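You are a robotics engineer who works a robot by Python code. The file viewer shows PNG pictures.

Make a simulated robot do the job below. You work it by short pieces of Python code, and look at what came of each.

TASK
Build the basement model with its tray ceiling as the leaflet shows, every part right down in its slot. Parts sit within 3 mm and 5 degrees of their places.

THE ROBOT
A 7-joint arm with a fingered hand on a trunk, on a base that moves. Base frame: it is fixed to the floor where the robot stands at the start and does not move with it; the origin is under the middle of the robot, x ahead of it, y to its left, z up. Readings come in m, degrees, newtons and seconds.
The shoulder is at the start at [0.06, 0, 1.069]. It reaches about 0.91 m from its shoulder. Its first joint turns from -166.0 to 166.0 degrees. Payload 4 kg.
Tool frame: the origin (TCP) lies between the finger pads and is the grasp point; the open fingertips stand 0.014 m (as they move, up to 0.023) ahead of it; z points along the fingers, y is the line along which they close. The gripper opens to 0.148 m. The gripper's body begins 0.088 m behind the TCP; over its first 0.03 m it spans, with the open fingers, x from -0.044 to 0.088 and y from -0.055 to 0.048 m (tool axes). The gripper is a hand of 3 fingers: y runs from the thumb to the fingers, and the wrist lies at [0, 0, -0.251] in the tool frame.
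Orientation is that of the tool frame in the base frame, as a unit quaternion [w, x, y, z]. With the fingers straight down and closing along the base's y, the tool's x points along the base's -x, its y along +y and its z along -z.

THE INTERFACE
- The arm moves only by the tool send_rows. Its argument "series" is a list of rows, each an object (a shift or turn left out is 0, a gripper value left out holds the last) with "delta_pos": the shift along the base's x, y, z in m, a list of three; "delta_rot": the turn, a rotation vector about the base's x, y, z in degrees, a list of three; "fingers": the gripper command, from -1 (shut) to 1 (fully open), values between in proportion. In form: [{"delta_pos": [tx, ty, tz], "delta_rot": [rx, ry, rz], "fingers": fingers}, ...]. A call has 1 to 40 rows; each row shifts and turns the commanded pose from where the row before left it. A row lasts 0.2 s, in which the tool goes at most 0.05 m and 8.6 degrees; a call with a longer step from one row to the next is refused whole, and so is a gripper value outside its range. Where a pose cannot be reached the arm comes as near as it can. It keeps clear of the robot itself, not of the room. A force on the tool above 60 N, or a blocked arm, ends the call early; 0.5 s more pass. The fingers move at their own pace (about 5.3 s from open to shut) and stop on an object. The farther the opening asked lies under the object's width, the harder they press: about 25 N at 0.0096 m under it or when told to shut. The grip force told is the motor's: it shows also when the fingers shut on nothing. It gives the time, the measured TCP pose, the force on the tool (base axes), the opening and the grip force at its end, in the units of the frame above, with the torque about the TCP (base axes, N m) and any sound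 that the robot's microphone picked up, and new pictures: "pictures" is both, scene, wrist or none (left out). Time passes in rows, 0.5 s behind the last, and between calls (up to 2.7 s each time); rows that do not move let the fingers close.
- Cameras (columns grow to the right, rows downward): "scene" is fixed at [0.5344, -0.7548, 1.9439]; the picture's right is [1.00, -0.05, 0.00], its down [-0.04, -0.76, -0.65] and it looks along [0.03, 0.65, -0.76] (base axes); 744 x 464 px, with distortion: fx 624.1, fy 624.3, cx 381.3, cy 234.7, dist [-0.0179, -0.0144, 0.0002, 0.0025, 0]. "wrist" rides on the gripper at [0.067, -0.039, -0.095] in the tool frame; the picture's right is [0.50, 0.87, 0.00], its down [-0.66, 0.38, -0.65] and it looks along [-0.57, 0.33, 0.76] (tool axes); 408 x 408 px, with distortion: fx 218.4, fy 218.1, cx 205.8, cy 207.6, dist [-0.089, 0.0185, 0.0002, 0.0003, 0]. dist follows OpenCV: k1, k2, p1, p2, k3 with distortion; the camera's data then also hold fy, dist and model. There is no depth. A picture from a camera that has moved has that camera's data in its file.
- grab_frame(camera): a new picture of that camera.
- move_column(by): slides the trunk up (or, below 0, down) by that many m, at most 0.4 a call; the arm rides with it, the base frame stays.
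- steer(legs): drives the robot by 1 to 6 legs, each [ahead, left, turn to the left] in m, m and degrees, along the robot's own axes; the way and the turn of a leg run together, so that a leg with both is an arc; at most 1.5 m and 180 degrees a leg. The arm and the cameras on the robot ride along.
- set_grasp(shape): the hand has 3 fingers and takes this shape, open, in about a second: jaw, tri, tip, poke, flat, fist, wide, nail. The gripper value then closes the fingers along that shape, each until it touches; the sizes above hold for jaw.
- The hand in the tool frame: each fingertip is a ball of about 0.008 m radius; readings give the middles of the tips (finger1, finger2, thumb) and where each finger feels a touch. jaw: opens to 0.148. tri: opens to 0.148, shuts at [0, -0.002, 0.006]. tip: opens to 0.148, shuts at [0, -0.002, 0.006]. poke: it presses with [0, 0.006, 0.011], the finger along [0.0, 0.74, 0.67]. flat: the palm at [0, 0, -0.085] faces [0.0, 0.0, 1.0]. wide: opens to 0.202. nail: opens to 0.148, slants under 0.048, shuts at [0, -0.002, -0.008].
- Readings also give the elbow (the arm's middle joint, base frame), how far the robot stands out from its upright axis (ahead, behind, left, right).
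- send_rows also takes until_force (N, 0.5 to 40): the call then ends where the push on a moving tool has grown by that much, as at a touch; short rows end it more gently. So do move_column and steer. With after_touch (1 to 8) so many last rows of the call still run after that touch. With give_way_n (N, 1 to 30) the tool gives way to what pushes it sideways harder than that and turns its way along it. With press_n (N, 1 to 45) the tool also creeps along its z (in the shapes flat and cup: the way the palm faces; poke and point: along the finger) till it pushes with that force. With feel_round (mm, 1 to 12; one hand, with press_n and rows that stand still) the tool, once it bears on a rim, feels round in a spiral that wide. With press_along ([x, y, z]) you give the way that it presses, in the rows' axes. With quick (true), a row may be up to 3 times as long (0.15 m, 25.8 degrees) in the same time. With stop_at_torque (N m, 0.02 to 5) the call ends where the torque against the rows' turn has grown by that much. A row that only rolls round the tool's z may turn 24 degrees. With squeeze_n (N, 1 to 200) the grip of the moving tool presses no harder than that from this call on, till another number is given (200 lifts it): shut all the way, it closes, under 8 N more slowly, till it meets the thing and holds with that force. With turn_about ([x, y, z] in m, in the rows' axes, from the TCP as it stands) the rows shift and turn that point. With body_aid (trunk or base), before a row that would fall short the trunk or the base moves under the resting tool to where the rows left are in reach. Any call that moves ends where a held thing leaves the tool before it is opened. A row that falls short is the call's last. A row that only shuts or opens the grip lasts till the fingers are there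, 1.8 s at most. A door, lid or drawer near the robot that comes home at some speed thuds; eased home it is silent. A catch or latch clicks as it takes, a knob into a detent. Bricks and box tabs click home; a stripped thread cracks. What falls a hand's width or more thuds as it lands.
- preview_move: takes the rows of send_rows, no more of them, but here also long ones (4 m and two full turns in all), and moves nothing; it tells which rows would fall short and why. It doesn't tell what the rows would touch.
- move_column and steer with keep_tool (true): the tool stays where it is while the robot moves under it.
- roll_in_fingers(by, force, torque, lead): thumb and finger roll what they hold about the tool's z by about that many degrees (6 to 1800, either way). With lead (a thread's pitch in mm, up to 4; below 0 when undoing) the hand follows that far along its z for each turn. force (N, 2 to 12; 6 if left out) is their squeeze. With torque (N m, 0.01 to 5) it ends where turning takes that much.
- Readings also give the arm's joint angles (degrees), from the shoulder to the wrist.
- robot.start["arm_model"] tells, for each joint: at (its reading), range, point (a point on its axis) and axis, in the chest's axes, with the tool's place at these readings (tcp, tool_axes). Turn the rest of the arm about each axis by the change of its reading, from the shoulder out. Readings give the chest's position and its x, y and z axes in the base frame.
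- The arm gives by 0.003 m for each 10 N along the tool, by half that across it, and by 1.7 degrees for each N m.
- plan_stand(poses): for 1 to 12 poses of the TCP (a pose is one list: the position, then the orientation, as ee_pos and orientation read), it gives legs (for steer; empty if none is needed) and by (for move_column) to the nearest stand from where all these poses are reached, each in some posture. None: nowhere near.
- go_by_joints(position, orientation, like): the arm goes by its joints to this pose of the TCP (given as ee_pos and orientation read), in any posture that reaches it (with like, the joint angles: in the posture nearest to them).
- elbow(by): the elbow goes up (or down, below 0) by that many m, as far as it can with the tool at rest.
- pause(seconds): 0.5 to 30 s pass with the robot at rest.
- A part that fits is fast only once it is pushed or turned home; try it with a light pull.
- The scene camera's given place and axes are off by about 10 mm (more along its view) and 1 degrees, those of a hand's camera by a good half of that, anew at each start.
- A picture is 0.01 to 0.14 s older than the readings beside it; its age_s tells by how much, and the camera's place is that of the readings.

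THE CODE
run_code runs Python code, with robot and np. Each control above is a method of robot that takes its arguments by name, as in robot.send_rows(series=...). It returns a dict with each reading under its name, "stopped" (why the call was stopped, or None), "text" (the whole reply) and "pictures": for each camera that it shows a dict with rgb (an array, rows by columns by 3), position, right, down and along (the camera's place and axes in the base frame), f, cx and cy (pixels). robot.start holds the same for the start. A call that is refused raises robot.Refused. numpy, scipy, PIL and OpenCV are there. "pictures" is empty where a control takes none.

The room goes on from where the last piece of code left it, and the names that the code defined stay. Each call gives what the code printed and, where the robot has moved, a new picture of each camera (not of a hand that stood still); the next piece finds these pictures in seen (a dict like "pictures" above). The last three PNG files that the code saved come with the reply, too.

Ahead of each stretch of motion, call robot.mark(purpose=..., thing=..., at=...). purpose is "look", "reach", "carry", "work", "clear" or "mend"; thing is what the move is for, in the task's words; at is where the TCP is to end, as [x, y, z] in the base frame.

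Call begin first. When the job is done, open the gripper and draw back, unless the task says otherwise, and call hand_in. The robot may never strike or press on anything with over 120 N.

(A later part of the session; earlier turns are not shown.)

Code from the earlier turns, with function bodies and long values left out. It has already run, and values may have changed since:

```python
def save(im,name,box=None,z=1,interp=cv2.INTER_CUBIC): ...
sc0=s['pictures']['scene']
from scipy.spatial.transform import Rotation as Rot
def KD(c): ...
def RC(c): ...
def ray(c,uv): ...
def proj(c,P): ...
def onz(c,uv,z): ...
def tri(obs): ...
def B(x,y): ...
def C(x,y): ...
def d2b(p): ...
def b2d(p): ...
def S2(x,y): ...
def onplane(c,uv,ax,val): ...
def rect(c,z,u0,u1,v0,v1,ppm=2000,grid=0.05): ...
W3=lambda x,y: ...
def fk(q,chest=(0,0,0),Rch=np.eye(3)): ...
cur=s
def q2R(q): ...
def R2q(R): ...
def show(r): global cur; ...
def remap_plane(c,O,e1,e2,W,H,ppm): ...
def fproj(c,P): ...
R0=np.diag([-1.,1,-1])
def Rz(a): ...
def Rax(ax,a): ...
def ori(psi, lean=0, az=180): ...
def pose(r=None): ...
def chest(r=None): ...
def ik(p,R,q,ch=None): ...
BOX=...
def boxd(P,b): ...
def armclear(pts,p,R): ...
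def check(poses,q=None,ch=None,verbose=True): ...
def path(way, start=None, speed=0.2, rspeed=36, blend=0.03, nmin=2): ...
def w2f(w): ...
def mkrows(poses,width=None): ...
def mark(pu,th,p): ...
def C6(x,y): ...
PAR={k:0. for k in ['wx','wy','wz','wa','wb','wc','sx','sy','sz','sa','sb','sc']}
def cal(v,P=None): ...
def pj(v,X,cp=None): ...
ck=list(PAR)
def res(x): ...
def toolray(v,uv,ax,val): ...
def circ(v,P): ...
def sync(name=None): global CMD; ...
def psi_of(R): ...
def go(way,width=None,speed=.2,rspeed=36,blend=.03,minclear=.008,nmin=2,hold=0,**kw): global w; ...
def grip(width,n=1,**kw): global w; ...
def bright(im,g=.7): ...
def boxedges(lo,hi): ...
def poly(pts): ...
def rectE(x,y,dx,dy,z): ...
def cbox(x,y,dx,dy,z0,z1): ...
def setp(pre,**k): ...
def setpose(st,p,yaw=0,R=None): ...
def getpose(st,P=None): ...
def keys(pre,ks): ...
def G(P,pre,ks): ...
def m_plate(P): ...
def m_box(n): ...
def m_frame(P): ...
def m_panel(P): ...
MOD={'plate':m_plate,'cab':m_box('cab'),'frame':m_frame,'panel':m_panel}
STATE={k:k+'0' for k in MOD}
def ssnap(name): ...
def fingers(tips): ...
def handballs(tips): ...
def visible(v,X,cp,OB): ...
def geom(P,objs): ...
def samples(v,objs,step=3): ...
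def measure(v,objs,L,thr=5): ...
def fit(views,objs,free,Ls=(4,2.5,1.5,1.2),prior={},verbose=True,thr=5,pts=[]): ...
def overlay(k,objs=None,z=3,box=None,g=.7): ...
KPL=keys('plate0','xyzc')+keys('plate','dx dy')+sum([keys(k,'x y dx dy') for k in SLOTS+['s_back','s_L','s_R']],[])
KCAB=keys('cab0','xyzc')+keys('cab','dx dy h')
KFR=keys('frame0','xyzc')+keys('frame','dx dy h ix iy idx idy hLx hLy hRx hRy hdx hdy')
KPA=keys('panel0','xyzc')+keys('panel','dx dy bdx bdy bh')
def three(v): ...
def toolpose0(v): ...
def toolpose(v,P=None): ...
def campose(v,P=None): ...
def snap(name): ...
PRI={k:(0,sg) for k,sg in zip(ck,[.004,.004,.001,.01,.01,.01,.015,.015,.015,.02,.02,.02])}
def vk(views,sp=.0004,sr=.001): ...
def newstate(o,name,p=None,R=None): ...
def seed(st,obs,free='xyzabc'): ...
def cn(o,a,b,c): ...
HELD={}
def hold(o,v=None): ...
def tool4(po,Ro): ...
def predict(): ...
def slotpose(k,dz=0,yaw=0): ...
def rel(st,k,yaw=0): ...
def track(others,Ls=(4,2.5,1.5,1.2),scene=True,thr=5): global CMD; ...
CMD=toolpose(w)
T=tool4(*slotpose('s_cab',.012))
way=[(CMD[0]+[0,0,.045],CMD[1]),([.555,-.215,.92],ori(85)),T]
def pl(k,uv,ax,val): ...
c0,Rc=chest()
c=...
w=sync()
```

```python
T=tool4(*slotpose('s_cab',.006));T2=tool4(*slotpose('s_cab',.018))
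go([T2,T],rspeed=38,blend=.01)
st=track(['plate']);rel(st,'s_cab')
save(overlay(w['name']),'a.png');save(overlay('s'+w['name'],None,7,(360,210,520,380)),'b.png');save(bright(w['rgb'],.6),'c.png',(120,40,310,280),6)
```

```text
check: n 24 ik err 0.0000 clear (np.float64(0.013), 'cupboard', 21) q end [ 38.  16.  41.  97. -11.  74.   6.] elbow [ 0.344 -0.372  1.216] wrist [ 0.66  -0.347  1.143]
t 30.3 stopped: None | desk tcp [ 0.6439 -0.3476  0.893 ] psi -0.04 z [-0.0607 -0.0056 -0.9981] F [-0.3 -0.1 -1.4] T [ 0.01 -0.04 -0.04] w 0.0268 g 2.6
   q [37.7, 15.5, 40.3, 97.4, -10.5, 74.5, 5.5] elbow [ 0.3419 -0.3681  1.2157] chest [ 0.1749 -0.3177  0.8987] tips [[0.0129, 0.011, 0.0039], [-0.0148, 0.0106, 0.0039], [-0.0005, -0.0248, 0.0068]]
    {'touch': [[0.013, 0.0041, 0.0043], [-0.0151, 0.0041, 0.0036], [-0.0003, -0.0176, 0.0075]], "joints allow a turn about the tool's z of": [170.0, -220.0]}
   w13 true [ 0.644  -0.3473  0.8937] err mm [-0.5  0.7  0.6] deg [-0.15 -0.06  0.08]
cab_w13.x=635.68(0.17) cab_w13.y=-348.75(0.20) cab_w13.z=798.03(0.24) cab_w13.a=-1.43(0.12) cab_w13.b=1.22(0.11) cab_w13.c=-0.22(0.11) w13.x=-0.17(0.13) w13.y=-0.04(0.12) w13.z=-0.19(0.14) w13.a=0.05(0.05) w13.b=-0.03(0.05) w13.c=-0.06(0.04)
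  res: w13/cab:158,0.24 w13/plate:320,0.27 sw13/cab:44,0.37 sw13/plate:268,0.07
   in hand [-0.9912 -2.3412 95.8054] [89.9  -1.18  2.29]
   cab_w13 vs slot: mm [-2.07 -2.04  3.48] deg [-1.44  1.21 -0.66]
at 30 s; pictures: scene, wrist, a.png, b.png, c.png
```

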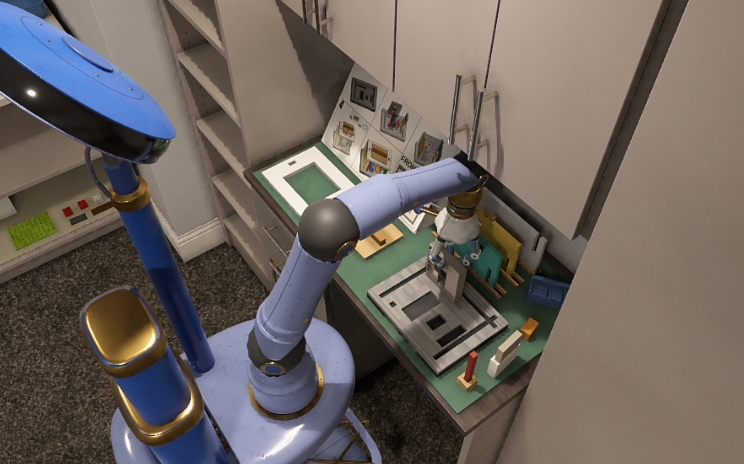

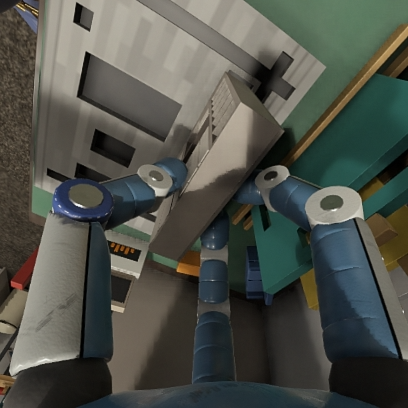

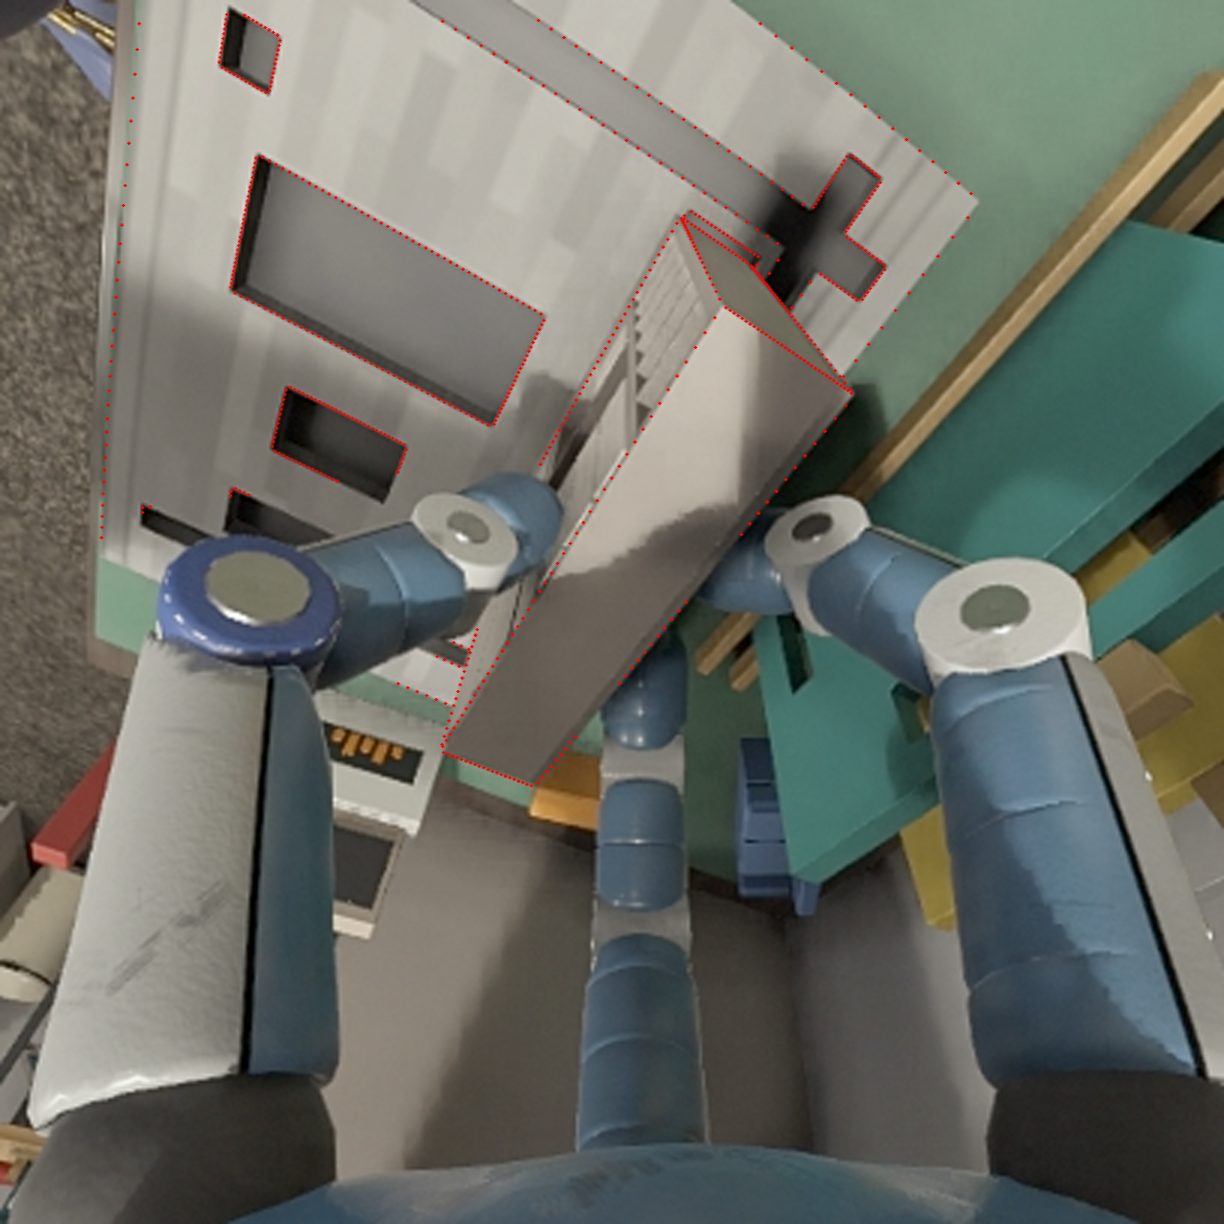

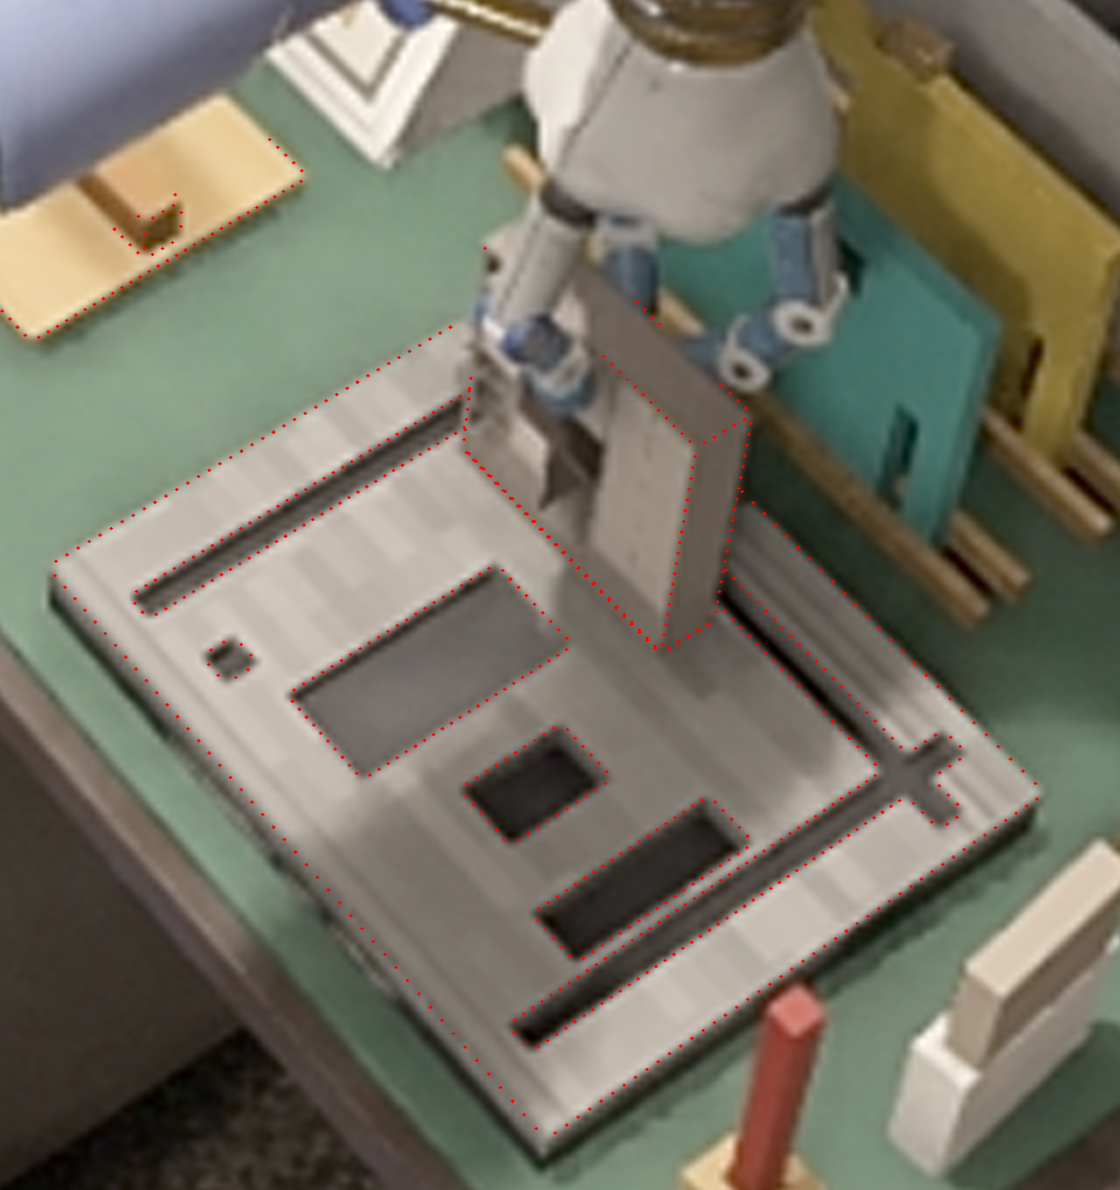

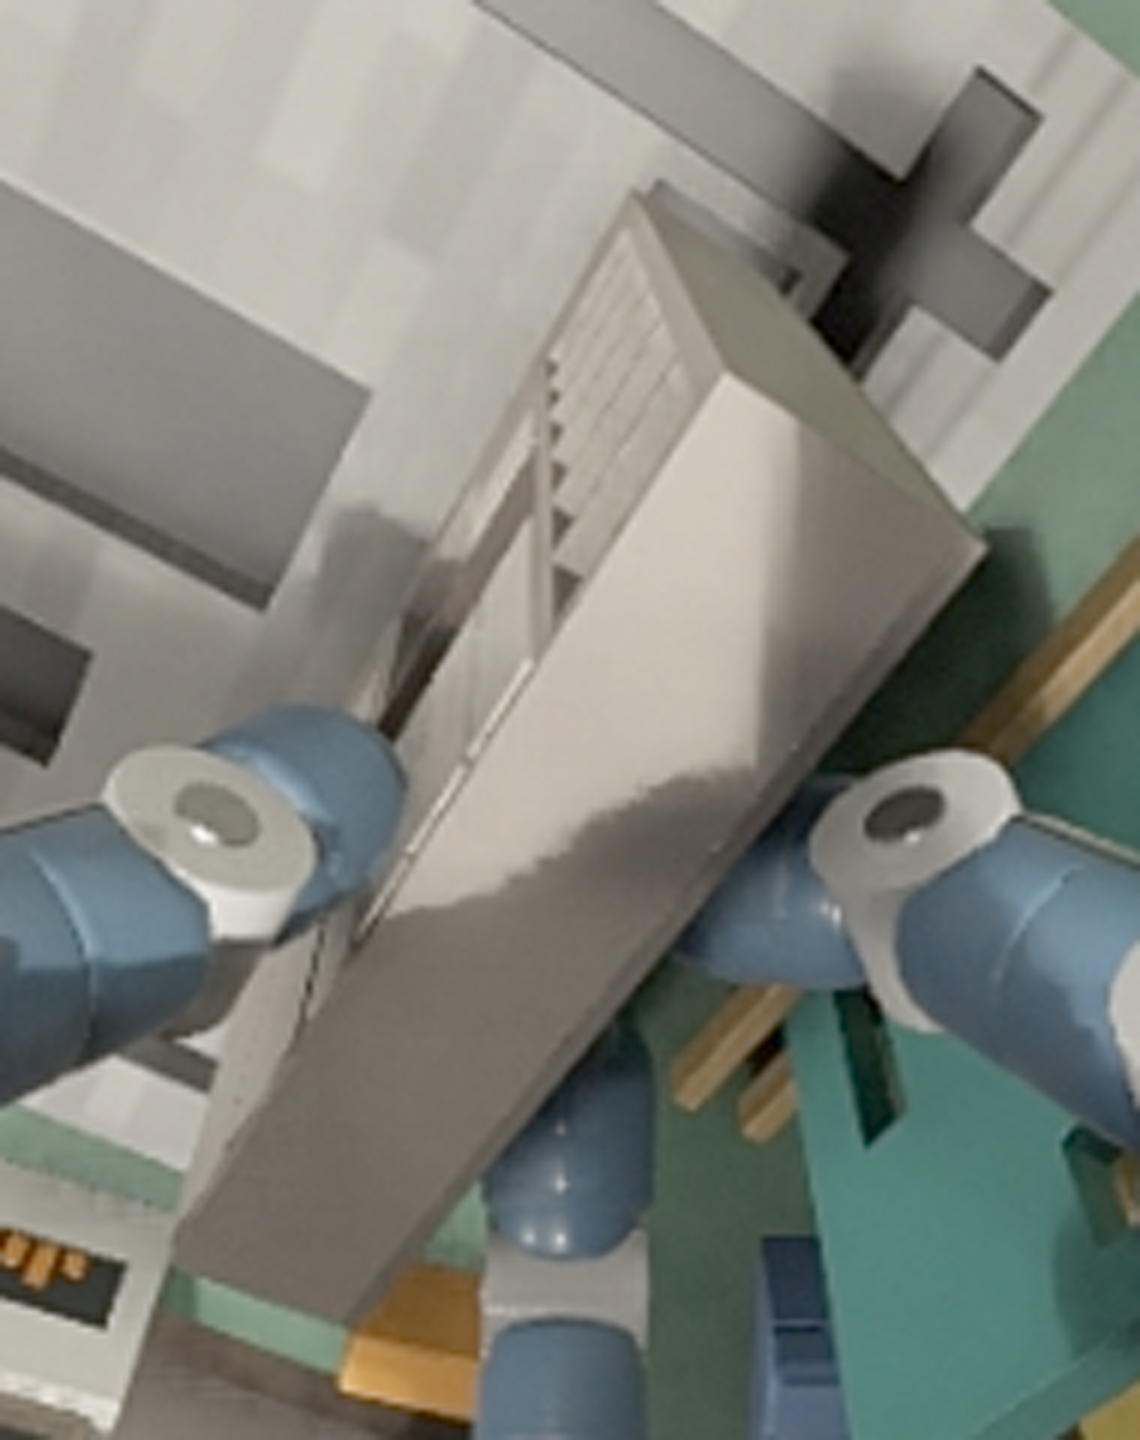

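```python
def m_cab(P):
    dx,dy,h=G(P,'cab','dx dy h');b=cbox(0,0,dx,dy,0,h);x=dx/2-P['cab.s']
    E=[e for e in boxedges(*b) if not(e[0][0]<0 and e[0][1]<0 and e[1][0]<0 and e[1][1]<0)]
    return E+[((x,-dy/2,h),(x,dy/2,h))],[b]
setp('cab',s=.0015);MOD['cab']=m_cab
allv=['w1','w2','w3','w4','w5','w6','w8','w10','w12','w13','s0','sw12','sw13']
KC=keys('cab2','xyzabc')+keys('cab4','xyzabc')+keys('cab_w12','xyzabc')+keys('cab_w13','xyzabc')
fit(allv,['plate','cab','frame','panel'],ck+KPL+KCAB+['cab.s']+KFR+KPA+KC+vk(allv),Ls=(3,2,1.5,1.2),prior=PRI)
rel('cab_w13','s_cab')
save(overlay(w['name'],None,6,(120,40,310,280)),'a.png')
```

```text
wx=-3.60(0.30) wy=-1.12(0.29) wz=0.12(0.80) wa=0.20(0.04) wb=0.35(0.05) wc=-0.20(0.06) sx=-3.35(2.11) sy=7.90(1.59) sz=9.51(2.48) sa=-1.08(0.08) sb=-0.03(0.10) sc=0.04(0.06) plate0.x=588.89(0.26) plate0.y=-381.07(0.27) plate0.z=794.29(0.92) plate0.c=0.42(0.06) plate.dx=200.25(0.28) plate.dy=250.28(0.30) s_cab.x=49.02(0.15) s_cab.y=34.14(0.18) s_cab.dx=23.21(0.24) s_cab.dy=101.23(0.36) s_sofa.x=-25.13(0.11) s_sofa.y=22.12(0.09) s_sofa.dx=84.98(0.19) s_sofa.dy=38.88(0.12) s_tab.x=-25.08(0.15) s_tab.y=-29.97(0.12) s_tab.dx=40.94(0.25) s_tab.dy=24.94(0.17) s_fire.x=-20.06(0.18) s_fire.y=-75.00(0.13) s_fire.dx=70.95(0.31) s_fire.dy=20.95(0.15) s_post.x=-74.10(0.17) s_post.y=62.16(0.16) s_post.dx=13.02(0.23) s_post.dy=12.97(0.22) s_back.x=70.07(0.13) s_back.y=0.15(0.30) s_back.dx=10.87(0.14) s_back.dy=231.19(0.64) s_L.x=2.40(0.22) s_L.y=95.15(0.13) s_L.dx=176.22(0.46) s_L.dy=11.15(0.11) s_R.x=2.41(0.40) s_R.y=-95.00(0.14) s_R.dx=176.07(0.82) s_R.dy=10.94(0.12) cab0.x=504.73(0.29) cab0.y=-84.76(0.37) cab0.z=772.59(1.22) cab0.c=172.97(0.09) cab.dx=22.80(0.10) cab.dy=100.12(0.40) cab.h=103.76(0.81) cab.s=2.16(0.04) frame0.x=572.01(0.41) frame0.y=113.32(0.61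) frame0.z=782.47(1.03) frame0.c=1.50(0.07) frame.dx=170.08(0.45) frame.dy=230.46(0.52) frame.h=11.26(0.19) frame.ix=0.01(0.09) frame.iy=-0.10(0.22) frame.idx=99.93(0.30) frame.idy=129.78(0.37) frame.hLx=0.00(10.00) frame.hLy=94.76(0.78) frame.hRx=0.00(10.00) frame.hRy=-94.76(1.02) frame.hdx=21.00(10.00) frame.hdy=10.68(1.19) panel0.x=599.70(0.32) panel0.y=-93.57(0.34) panel0.z=780.95(0.89) panel0.c=1.66(0.07) panel.dx=120.17(0.24) panel.dy=150.34(0.29) panel.bdx=15.10(0.06) panel.bdy=140.42(0.60) panel.bh=19.25(0.12) cab2.x=500.34(0.33) cab2.y=-81.54(0.41) cab2.z=773.58(1.21) cab2.a=0.82(0.13) cab2.b=3.74(0.10) cab2.c=166.56(0.11) cab4.x=494.80(0.32) cab4.y=-79.25(0.42) cab4.z=773.51(1.21) cab4.a=1.26(0.11) cab4.b=4.40(0.09) cab4.c=166.21(0.10) cab_w12.x=495.51(0.35) cab_w12.y=-81.15(0.43) cab_w12.z=815.05(1.20) cab_w12.a=0.41(0.13) cab_w12.b=3.43(0.12) cab_w12.c=167.03(0.12) cab_w13.x=636.16(0.33) cab_w13.y=-349.09(0.42) cab_w13.z=797.75(1.24) cab_w13.a=-1.55(0.13) cab_w13.b=0.90(0.12) cab_w13.c=0.01(0.11) w1.x=0.16(0.32) w1.y=-0.28(0.31) w1.z=0.31(0.33) w1.a=0.03(0.05) w1.b=-0.03(0.05) w1.c=-0.02(0.04) w2.x=0.14(0.31) w2.y=0.39(0.31) w2.z=-0.04(0.30) w2.a=0.04(0.05) w2.b=-0.00(0.05) w2.c=0.01(0.04) w3.x=-0.40(0.24) w3.y=-0.06(0.24) w3.z=0.27(0.23) w3.a=0.02(0.05) w3.b=0.01(0.05) w3.c=0.00(0.04) w4.x=0.10(0.35) w4.y=-0.08(0.36) w4.z=-0.01(0.38) w4.a=-0.01(0.05) w4.b=-0.00(0.06) w4.c=0.01(0.05) w5.x=-0.50(0.21) w5.y=0.43(0.23) w5.z=0.11(0.24) w5.a=-0.04(0.04) w5.b=-0.04(0.05) w5.c=0.03(0.04) w6.x=0.20(0.20) w6.y=-0.19(0.22) w6.z=-0.14(0.22) w6.a=-0.01(0.04) w6.b=-0.07(0.05) w6.c=0.01(0.03) w8.x=0.13(0.20) w8.y=-0.20(0.25) w8.z=0.18(0.24) w8.a=-0.01(0.05) w8.b=-0.01(0.05) w8.c=-0.00(0.04) w10.x=-0.33(0.21) w10.y=-0.22(0.26) w10.z=-0.23(0.25) w10.a=0.01(0.05) w10.b=-0.00(0.05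) w10.c=-0.03(0.04) w12.x=0.48(0.22) w12.y=0.20(0.25) w12.z=-0.31(0.27) w12.a=0.02(0.05) w12.b=0.01(0.05) w12.c=0.02(0.04) w13.x=-0.00(0.36) w13.y=0.01(0.35) w13.z=-0.15(0.25) w13.a=0.02(0.05) w13.b=-0.03(0.05) w13.c=-0.03(0.04)
  res: w1/plate:357,0.06 w1/panel:46,0.09 w2/plate:424,0.07 w2/panel:12,0.14 w3/plate:605,0.08 w3/panel:101,0.07 w4/frame:132,0.04 w5/cab:179,0.12 w5/frame:134,0.11 w5/panel:212,0.13 w6/cab:218,0.18 w6/frame:91,0.08 w6/panel:168,0.09 w8/cab:213,0.15 w8/frame:80,0.07 w8/panel:187,0.09 w10/cab:204,0.10 w10/frame:63,0.07 w10/panel:179,0.10 w12/cab:206,0.15 w12/frame:77,0.13 w12/panel:228,0.11 w13/plate:320,0.13 w13/cab:188,0.15 s0/plate:315,0.05 s0/cab:51,0.17 s0/frame:123,0.07 s0/panel:93,0.08 sw12/plate:315,0.06 sw12/cab:36,0.31 sw12/frame:11,0.12 sw12/panel:90,0.08 sw13/plate:271,0.08 sw13/cab:30,0.51 sw13/frame:72,0.06 sw13/panel:19,0.09
   cab_w13 vs slot: mm [-1.49 -2.52  3.45] deg [-1.55  0.9  -0.43]
at 30 s; pictures: a.png
```

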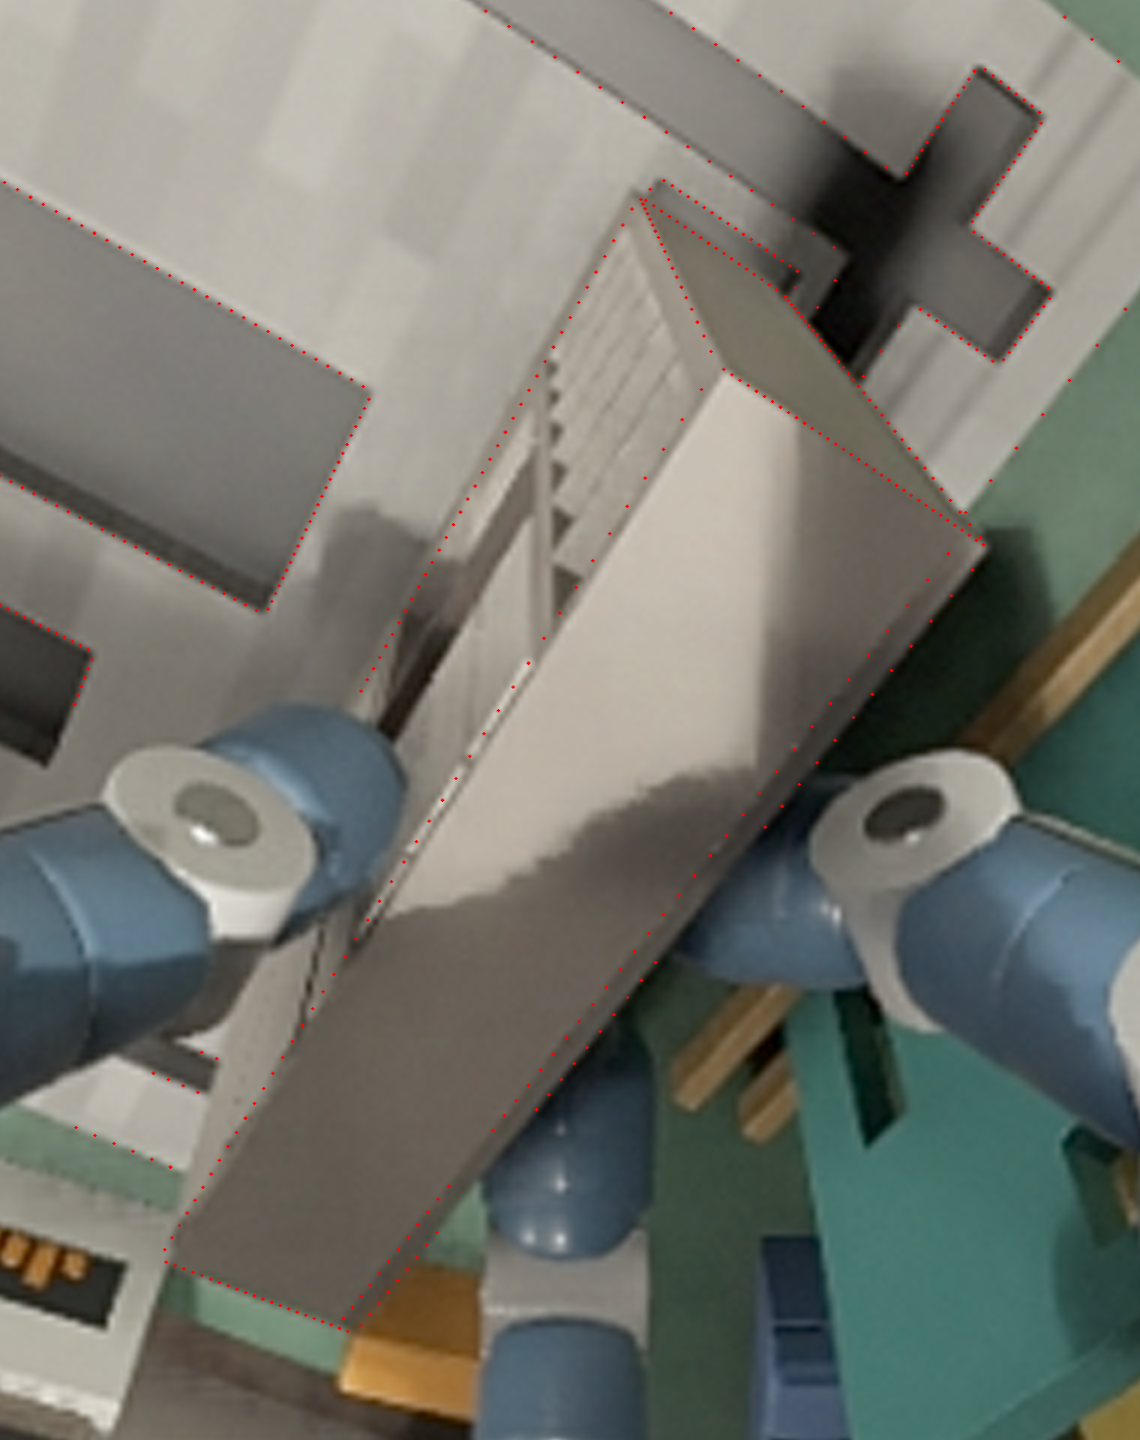

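```python
for k,v in dict(s_cab=(49,34,23,101),s_sofa=(-25,22,85,39),s_tab=(-25,-30,41,25),s_fire=(-20,-75,71,21),s_post=(-74,62,13,13),s_back=(70,0,11,231),s_L=(2.5,95,176,11),s_R=(2.5,-95,176,11)).items():
    setp(k,**dict(zip(['x','y','dx','dy'],np.array(v)/1000)))
setp('plate',dx=.2,dy=.25)
def m_cab(P):
    dx,dy,h=G(P,'cab','dx dy h');b=cbox(0,0,dx,dy,0,h);x=dx/2;y=dy/2
    E=poly([(-x,y,0),(x,y,0),(x,y,h),(-x,y,h)])+[((x,-y,h),(x,y,h)),((-x,-y,h),(x,-y,h)),((x,-y,0),(x,-y,h)),((-x,-y,0),(x,-y,0)),((-x,.026,0),(-x,y,0)),((-x,.04,h),(-x,y,h)),((-x,-y,h),(-x,-.025,h)),((x,-y,0),(x,y,0))]
    return E,[b]
MOD['cab']=m_cab;setp('cab',dx=.022)
cp=[('w13','cab_w13',cn('cab',*c),(120+(p[0]+.5)/6-.5,40+(p[1]+.5)/6-.5)) for c,p in zip([(-1,1,0),(-1,1,1),(1,1,1),(-1,-1,1),(1,-1,1)],[(637,190),(728,371),(989,546),(172,1258),(351,1326)])]
fit(allv,['plate','cab','frame','panel'],ck+keys('plate0','xyzc')+KCAB+KFR+KPA+KC+vk(allv),Ls=(2,1.5,1.2),prior=PRI,pts=cp,verbose=False)
def pp(ks): print(' '.join('%s=%.2f'%(k,np.degrees(PAR[k]) if k[-2:] in('.a','.b','.c') or k in('wa','wb','wc','sa','sb','sc') else PAR[k]*1000) for k in ks))
pp(ck+keys('plate0','xyzc')+KCAB)
rel('cab_w13','s_cab')
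save(overlay(w['name'],None,6,(120,40,310,280)),'a.png');save(overlay('sw13',None,12,(410,230,490,320)),'b.png')
```

```text
wx=-3.79 wy=-1.45 wz=-0.09 wa=0.13 wb=0.38 wc=-0.22 sx=-2.90 sy=7.65 sz=8.37 sa=-1.05 sb=-0.03 sc=0.06 plate0.x=588.72 plate0.y=-381.05 plate0.z=794.75 plate0.c=0.42 cab0.x=504.85 cab0.y=-85.03 cab0.z=771.10 cab0.c=172.69 cab.dx=22.42 cab.dy=99.38 cab.h=106.16
   cab_w13 vs slot: mm [-1.72 -2.19  1.45] deg [-1.55  0.93 -0.64]
at 30 s; pictures: a.png, b.png
```

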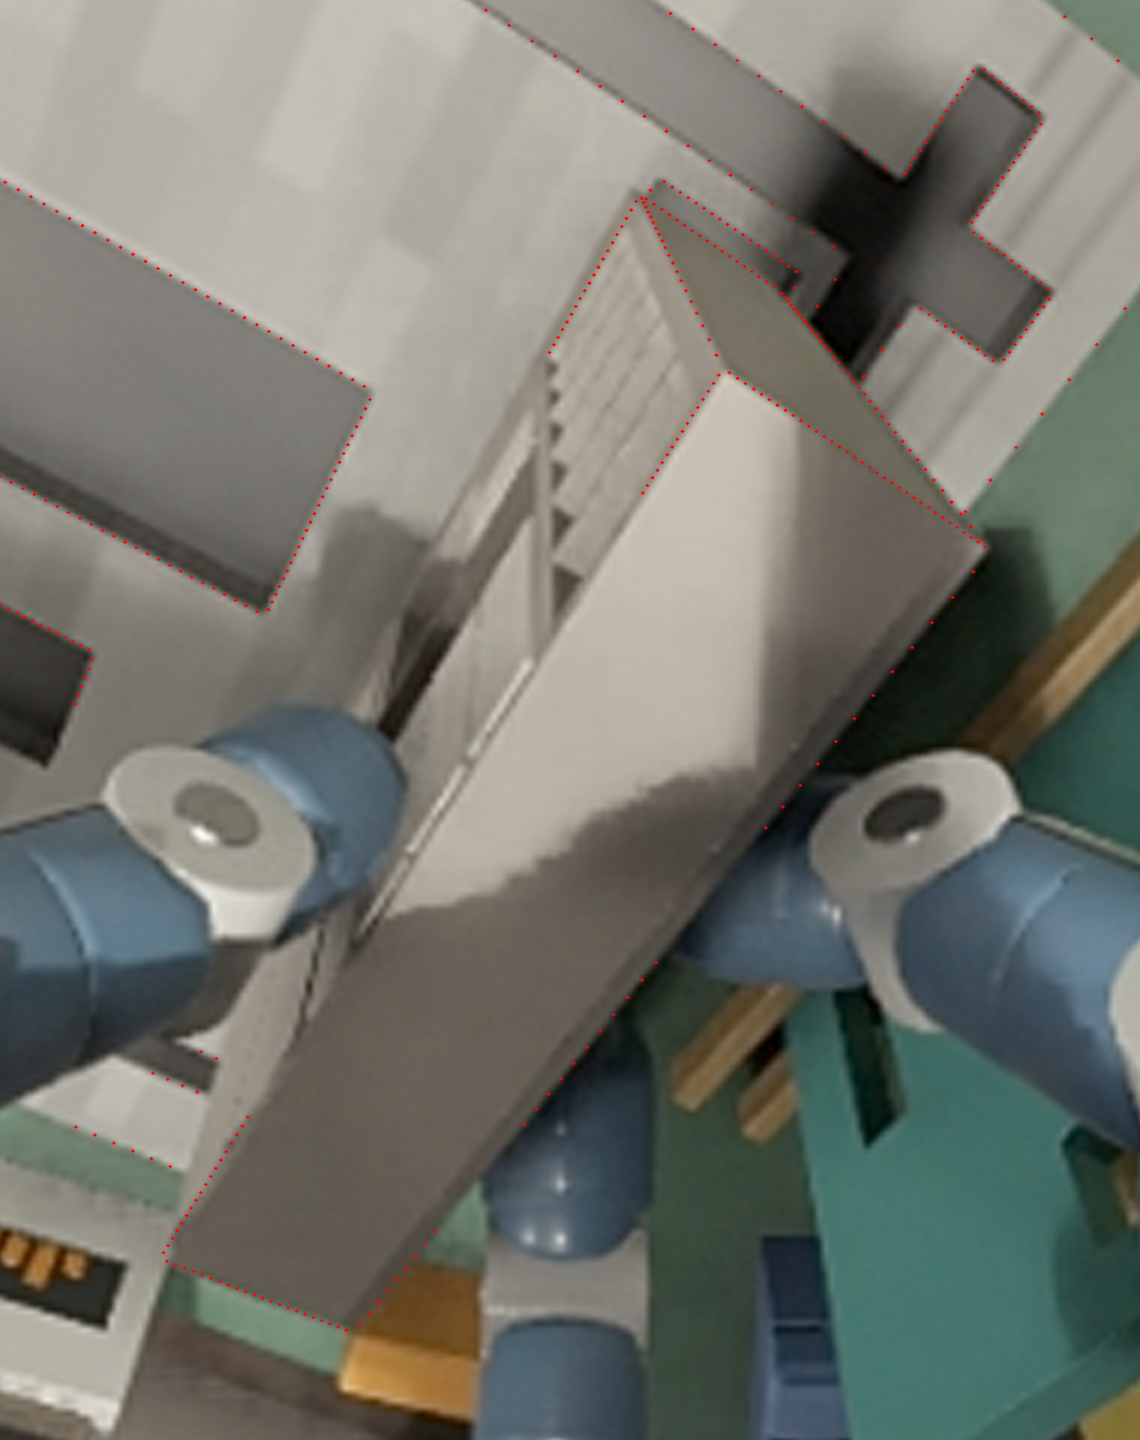

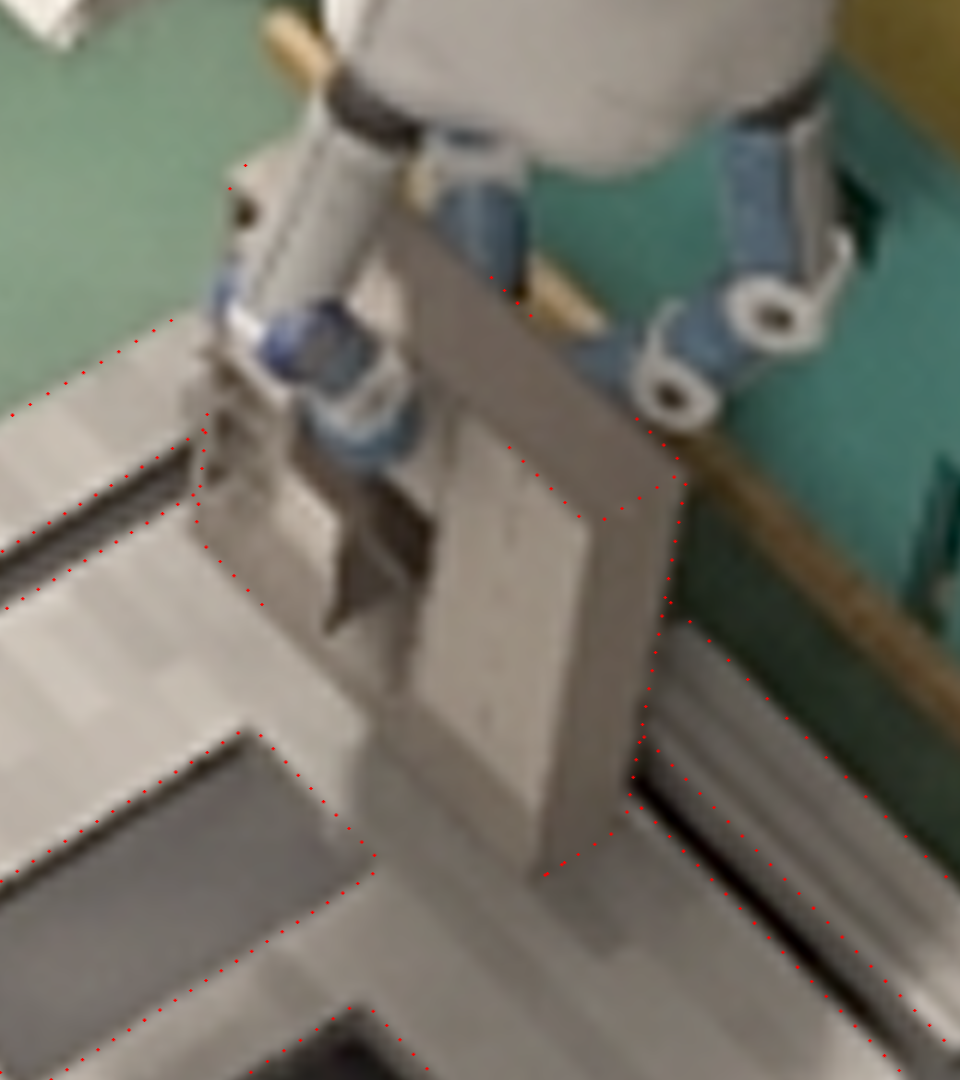

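```python
setp('cab',dx=.022,dy=.0998)
fit(['w13','sw13'],['cab'],keys('cab_w13','xyzabc'),Ls=(1.5,1.2),prior=PRI,pts=cp*2);rel('cab_w13','s_cab')
hold('cab');CMD=toolpose(w)
go([tool4(*slotpose('s_cab',.002))],speed=.02,rspeed=5)
st=track(['plate'],Ls=(2,1.5,1.2));rel(st,'s_cab')
save(overlay(w['name'],None,6,(120,40,310,280)),'a.png');save(w['rgb'],'b.png',(195,55,275,135),14)
```

```text
cab_w13.x=635.59(0.32) cab_w13.y=-348.97(0.18) cab_w13.z=795.91(0.23) cab_w13.a=-1.47(0.10) cab_w13.b=1.19(0.17) cab_w13.c=0.05(0.10)
  res: w13/cab:108,0.13 sw13/cab:22,0.38
   cab_w13 vs slot: mm [-1.88 -2.28  1.16] deg [-1.47  1.19 -0.39]
   in hand [-1.15   -2.346  98.0845] [90.14 -1.17  2.33]
check: n 4 ik err 0.0001 clear (np.float64(0.02), 'cupboard', 0) q end [39. 15. 41. 98. -9. 73.  3.] elbow [ 0.337 -0.369  1.218] wrist [ 0.654 -0.353  1.145]
t 31.6 stopped: None | desk tcp [ 0.6434 -0.3478  0.8928] psi 0.31 z [-0.0385  0.0245 -0.999 ] F [-0.1 -0.  -0.1] T [ 0.03 -0.01 -0.03] w 0.0278 g 4.2
   q [39.3, 14.6, 40.6, 98.3, -8.4, 72.9, 3.2] elbow [ 0.3363 -0.368   1.2193] chest [ 0.1749 -0.3178  0.8987] tips [[0.0121, 0.0111, 0.0041], [-0.0125, 0.0111, 0.0033], [0.0, -0.0242, 0.0057]]
    {'touch': [[0.0118, 0.0042, 0.0036], [-0.013, 0.0056, 0.0039], [0.0001, -0.0171, 0.0056]], "joints allow a turn about the tool's z of": [170.0, -220.0]}
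   w14 true [ 0.6439 -0.3471  0.894 ] err mm [ 0.1  0.4 -0.7] deg [ 0.26 -0.11 -0.02]
cab_w14.x=637.81(0.19) cab_w14.y=-345.70(0.14) cab_w14.z=795.93(0.21) cab_w14.a=0.25(0.10) cab_w14.b=0.01(0.11) cab_w14.c=0.35(0.11) w14.x=0.44(0.13) w14.y=0.13(0.10) w14.z=0.27(0.12) w14.a=0.01(0.05) w14.b=0.01(0.05) w14.c=0.06(0.03)
  res: w14/cab:117,0.10 w14/plate:338,0.12 sw14/cab:25,0.47 sw14/plate:272,0.08
   in hand [-1.1454 -2.6593 98.4944] [90.02 -1.18  2.24]
   cab_w14 vs slot: mm [0.34 0.99 1.18] deg [ 0.25  0.01 -0.08]
at 32 s; pictures: scene, wrist, a.png, b.png
```

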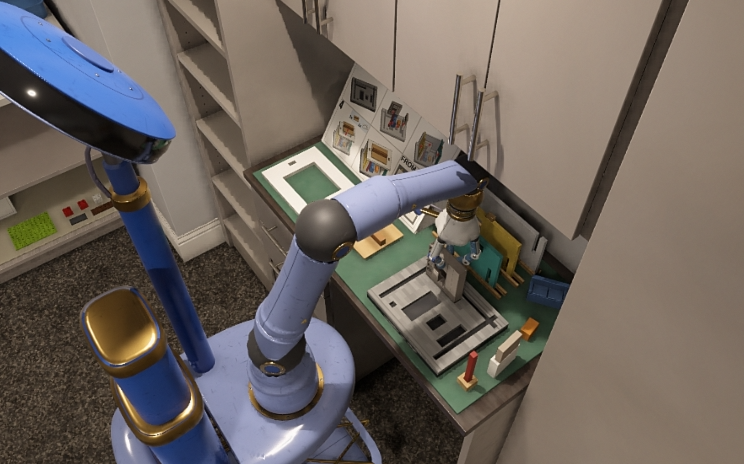

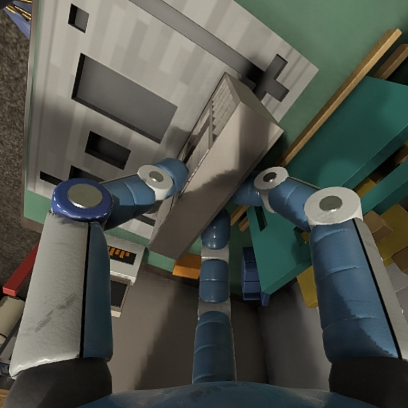

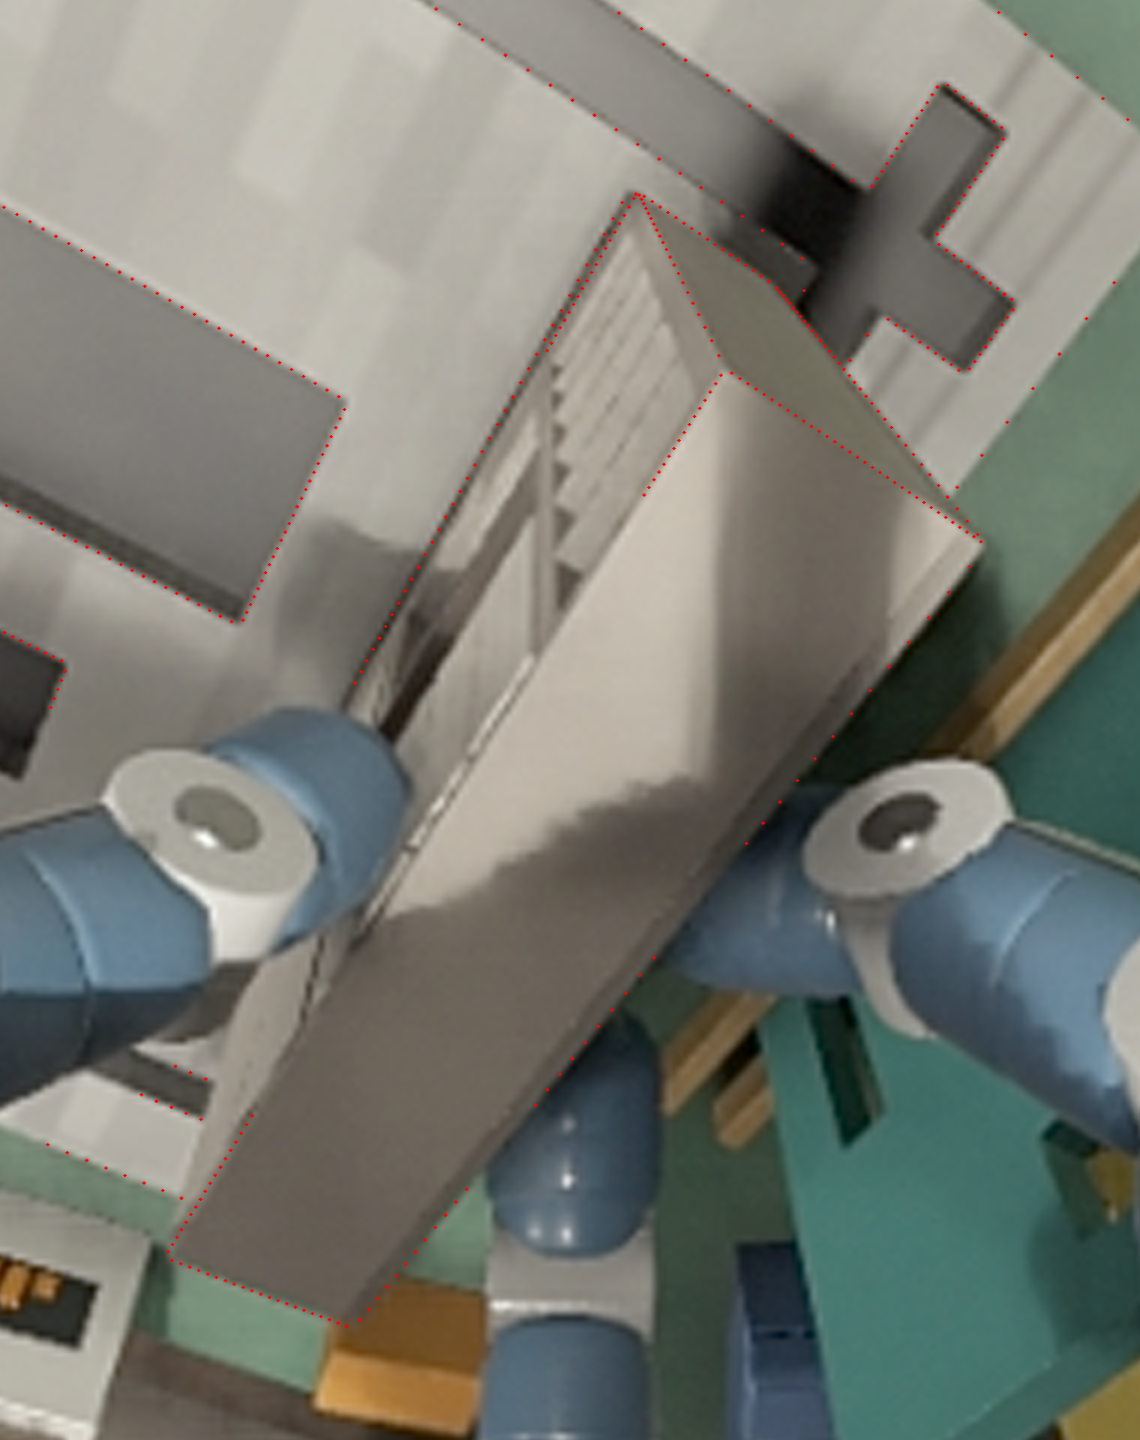

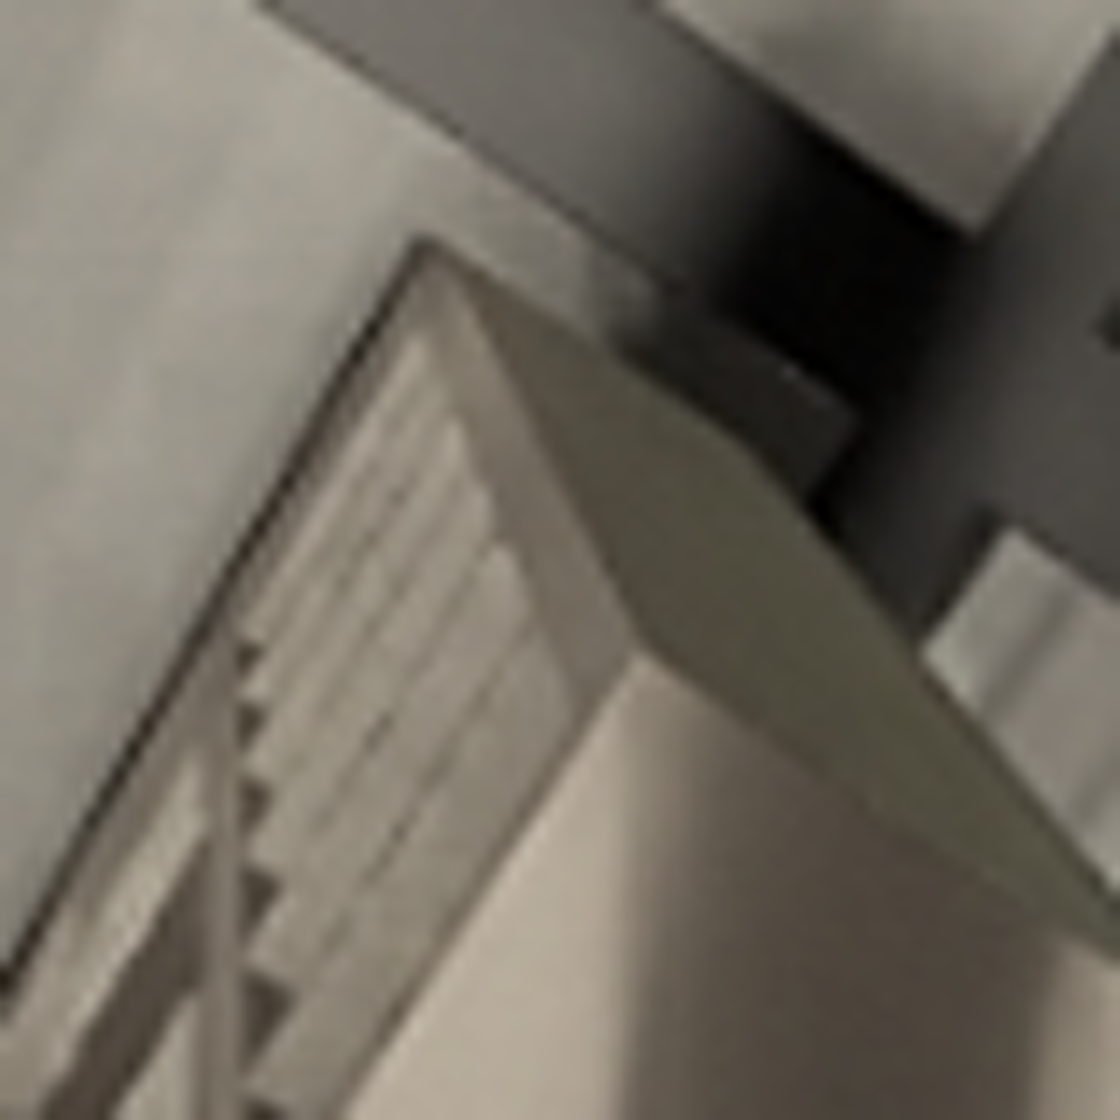

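```python
go([tool4(*slotpose('s_cab',.0008)),tool4(*slotpose('s_cab',-.008))],speed=.01,rspeed=5,blend=.0003,until_force=3)
st=track(['plate'],Ls=(3,2,1.5,1.2));rel(st,'s_cab');print(cur['text'][:300])
save(overlay(w['name'],None,6,(120,40,310,280)),'a.png');save(overlay('s'+w['name'],None,12,(410,230,490,320)),'b.png')
```

```text
check: n 7 ik err 0.0000 clear (np.float64(0.021), 'cupboard', 0) q end [39. 15. 40. 99. -9. 71.  4.] elbow [ 0.339 -0.371  1.217] wrist [ 0.654 -0.353  1.136]
t 33.2 stopped: None | desk tcp [ 0.6421 -0.3469  0.8856] psi 0.41 z [-0.0418  0.0181 -0.999 ] F [-0.5 -0.5 -1. ] T [0.01 0.01 0.01] w 0.0275 g 3.2
   q [38.9, 14.9, 40.3, 99.6, -9.0, 71.7, 3.7] elbow [ 0.3395 -0.3693  1.2135] chest [ 0.175  -0.3178  0.8987] tips [[0.013, 0.0117, 0.0045], [-0.0156, 0.0113, 0.0036], [-0.0006, -0.0228, 0.0061]]
    {'touch': [[0.0127, 0.0054, 0.0051], [-0.0148, 0.005, 0.005], [0.0004, -0.017, 0.0056]], "joints allow a turn about the tool's z of": [170.0, -220.0]}
   w15 true [ 0.6423 -0.3475  0.8856] err mm [-1.7  0.   0.5] deg [-0.18  0.23 -0.09]
cab_w15.x=637.17(0.70) cab_w15.y=-346.16(0.29) cab_w15.z=787.29(0.23) cab_w15.a=0.33(0.16) cab_w15.b=-0.63(0.37) cab_w15.c=0.29(0.10) w15.x=0.14(0.12) w15.y=0.27(0.09) w15.z=-0.44(0.11) w15.a=0.00(0.05) w15.b=-0.01(0.05) w15.c=0.02(0.03)
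  res: w15/cab:96,0.08 w15/plate:322,0.09 sw15/cab:21,0.32 sw15/plate:260,0.08
   in hand [-0.628  -1.0934 98.0063] [89.96 -0.67  3.09]
   cab_w15 vs slot: mm [-0.3   0.53 -7.46] deg [ 0.33 -0.63 -0.14]
time: 33.2
ee_pos: [0.7274, 0.0588, 0.8856]
orientation: [-0.018, 0.474, 0.88, -0.014]
ft_force: [-0.2, -0.7, -1.0]
ft_torque: [0.0, 0.01, 0.01]
width: 0.0275
grip_force: 3.2
shape: jaw
fingertips: [[0.013, 0.0117, 0.0045], [-0.0156, 0.0113, 0.0036], [-0.0006, -0.0228, 0.0061]]
touch: [[0.0127, 0.00
at 33 s; pictures: scene, wrist, a.png, b.png
```

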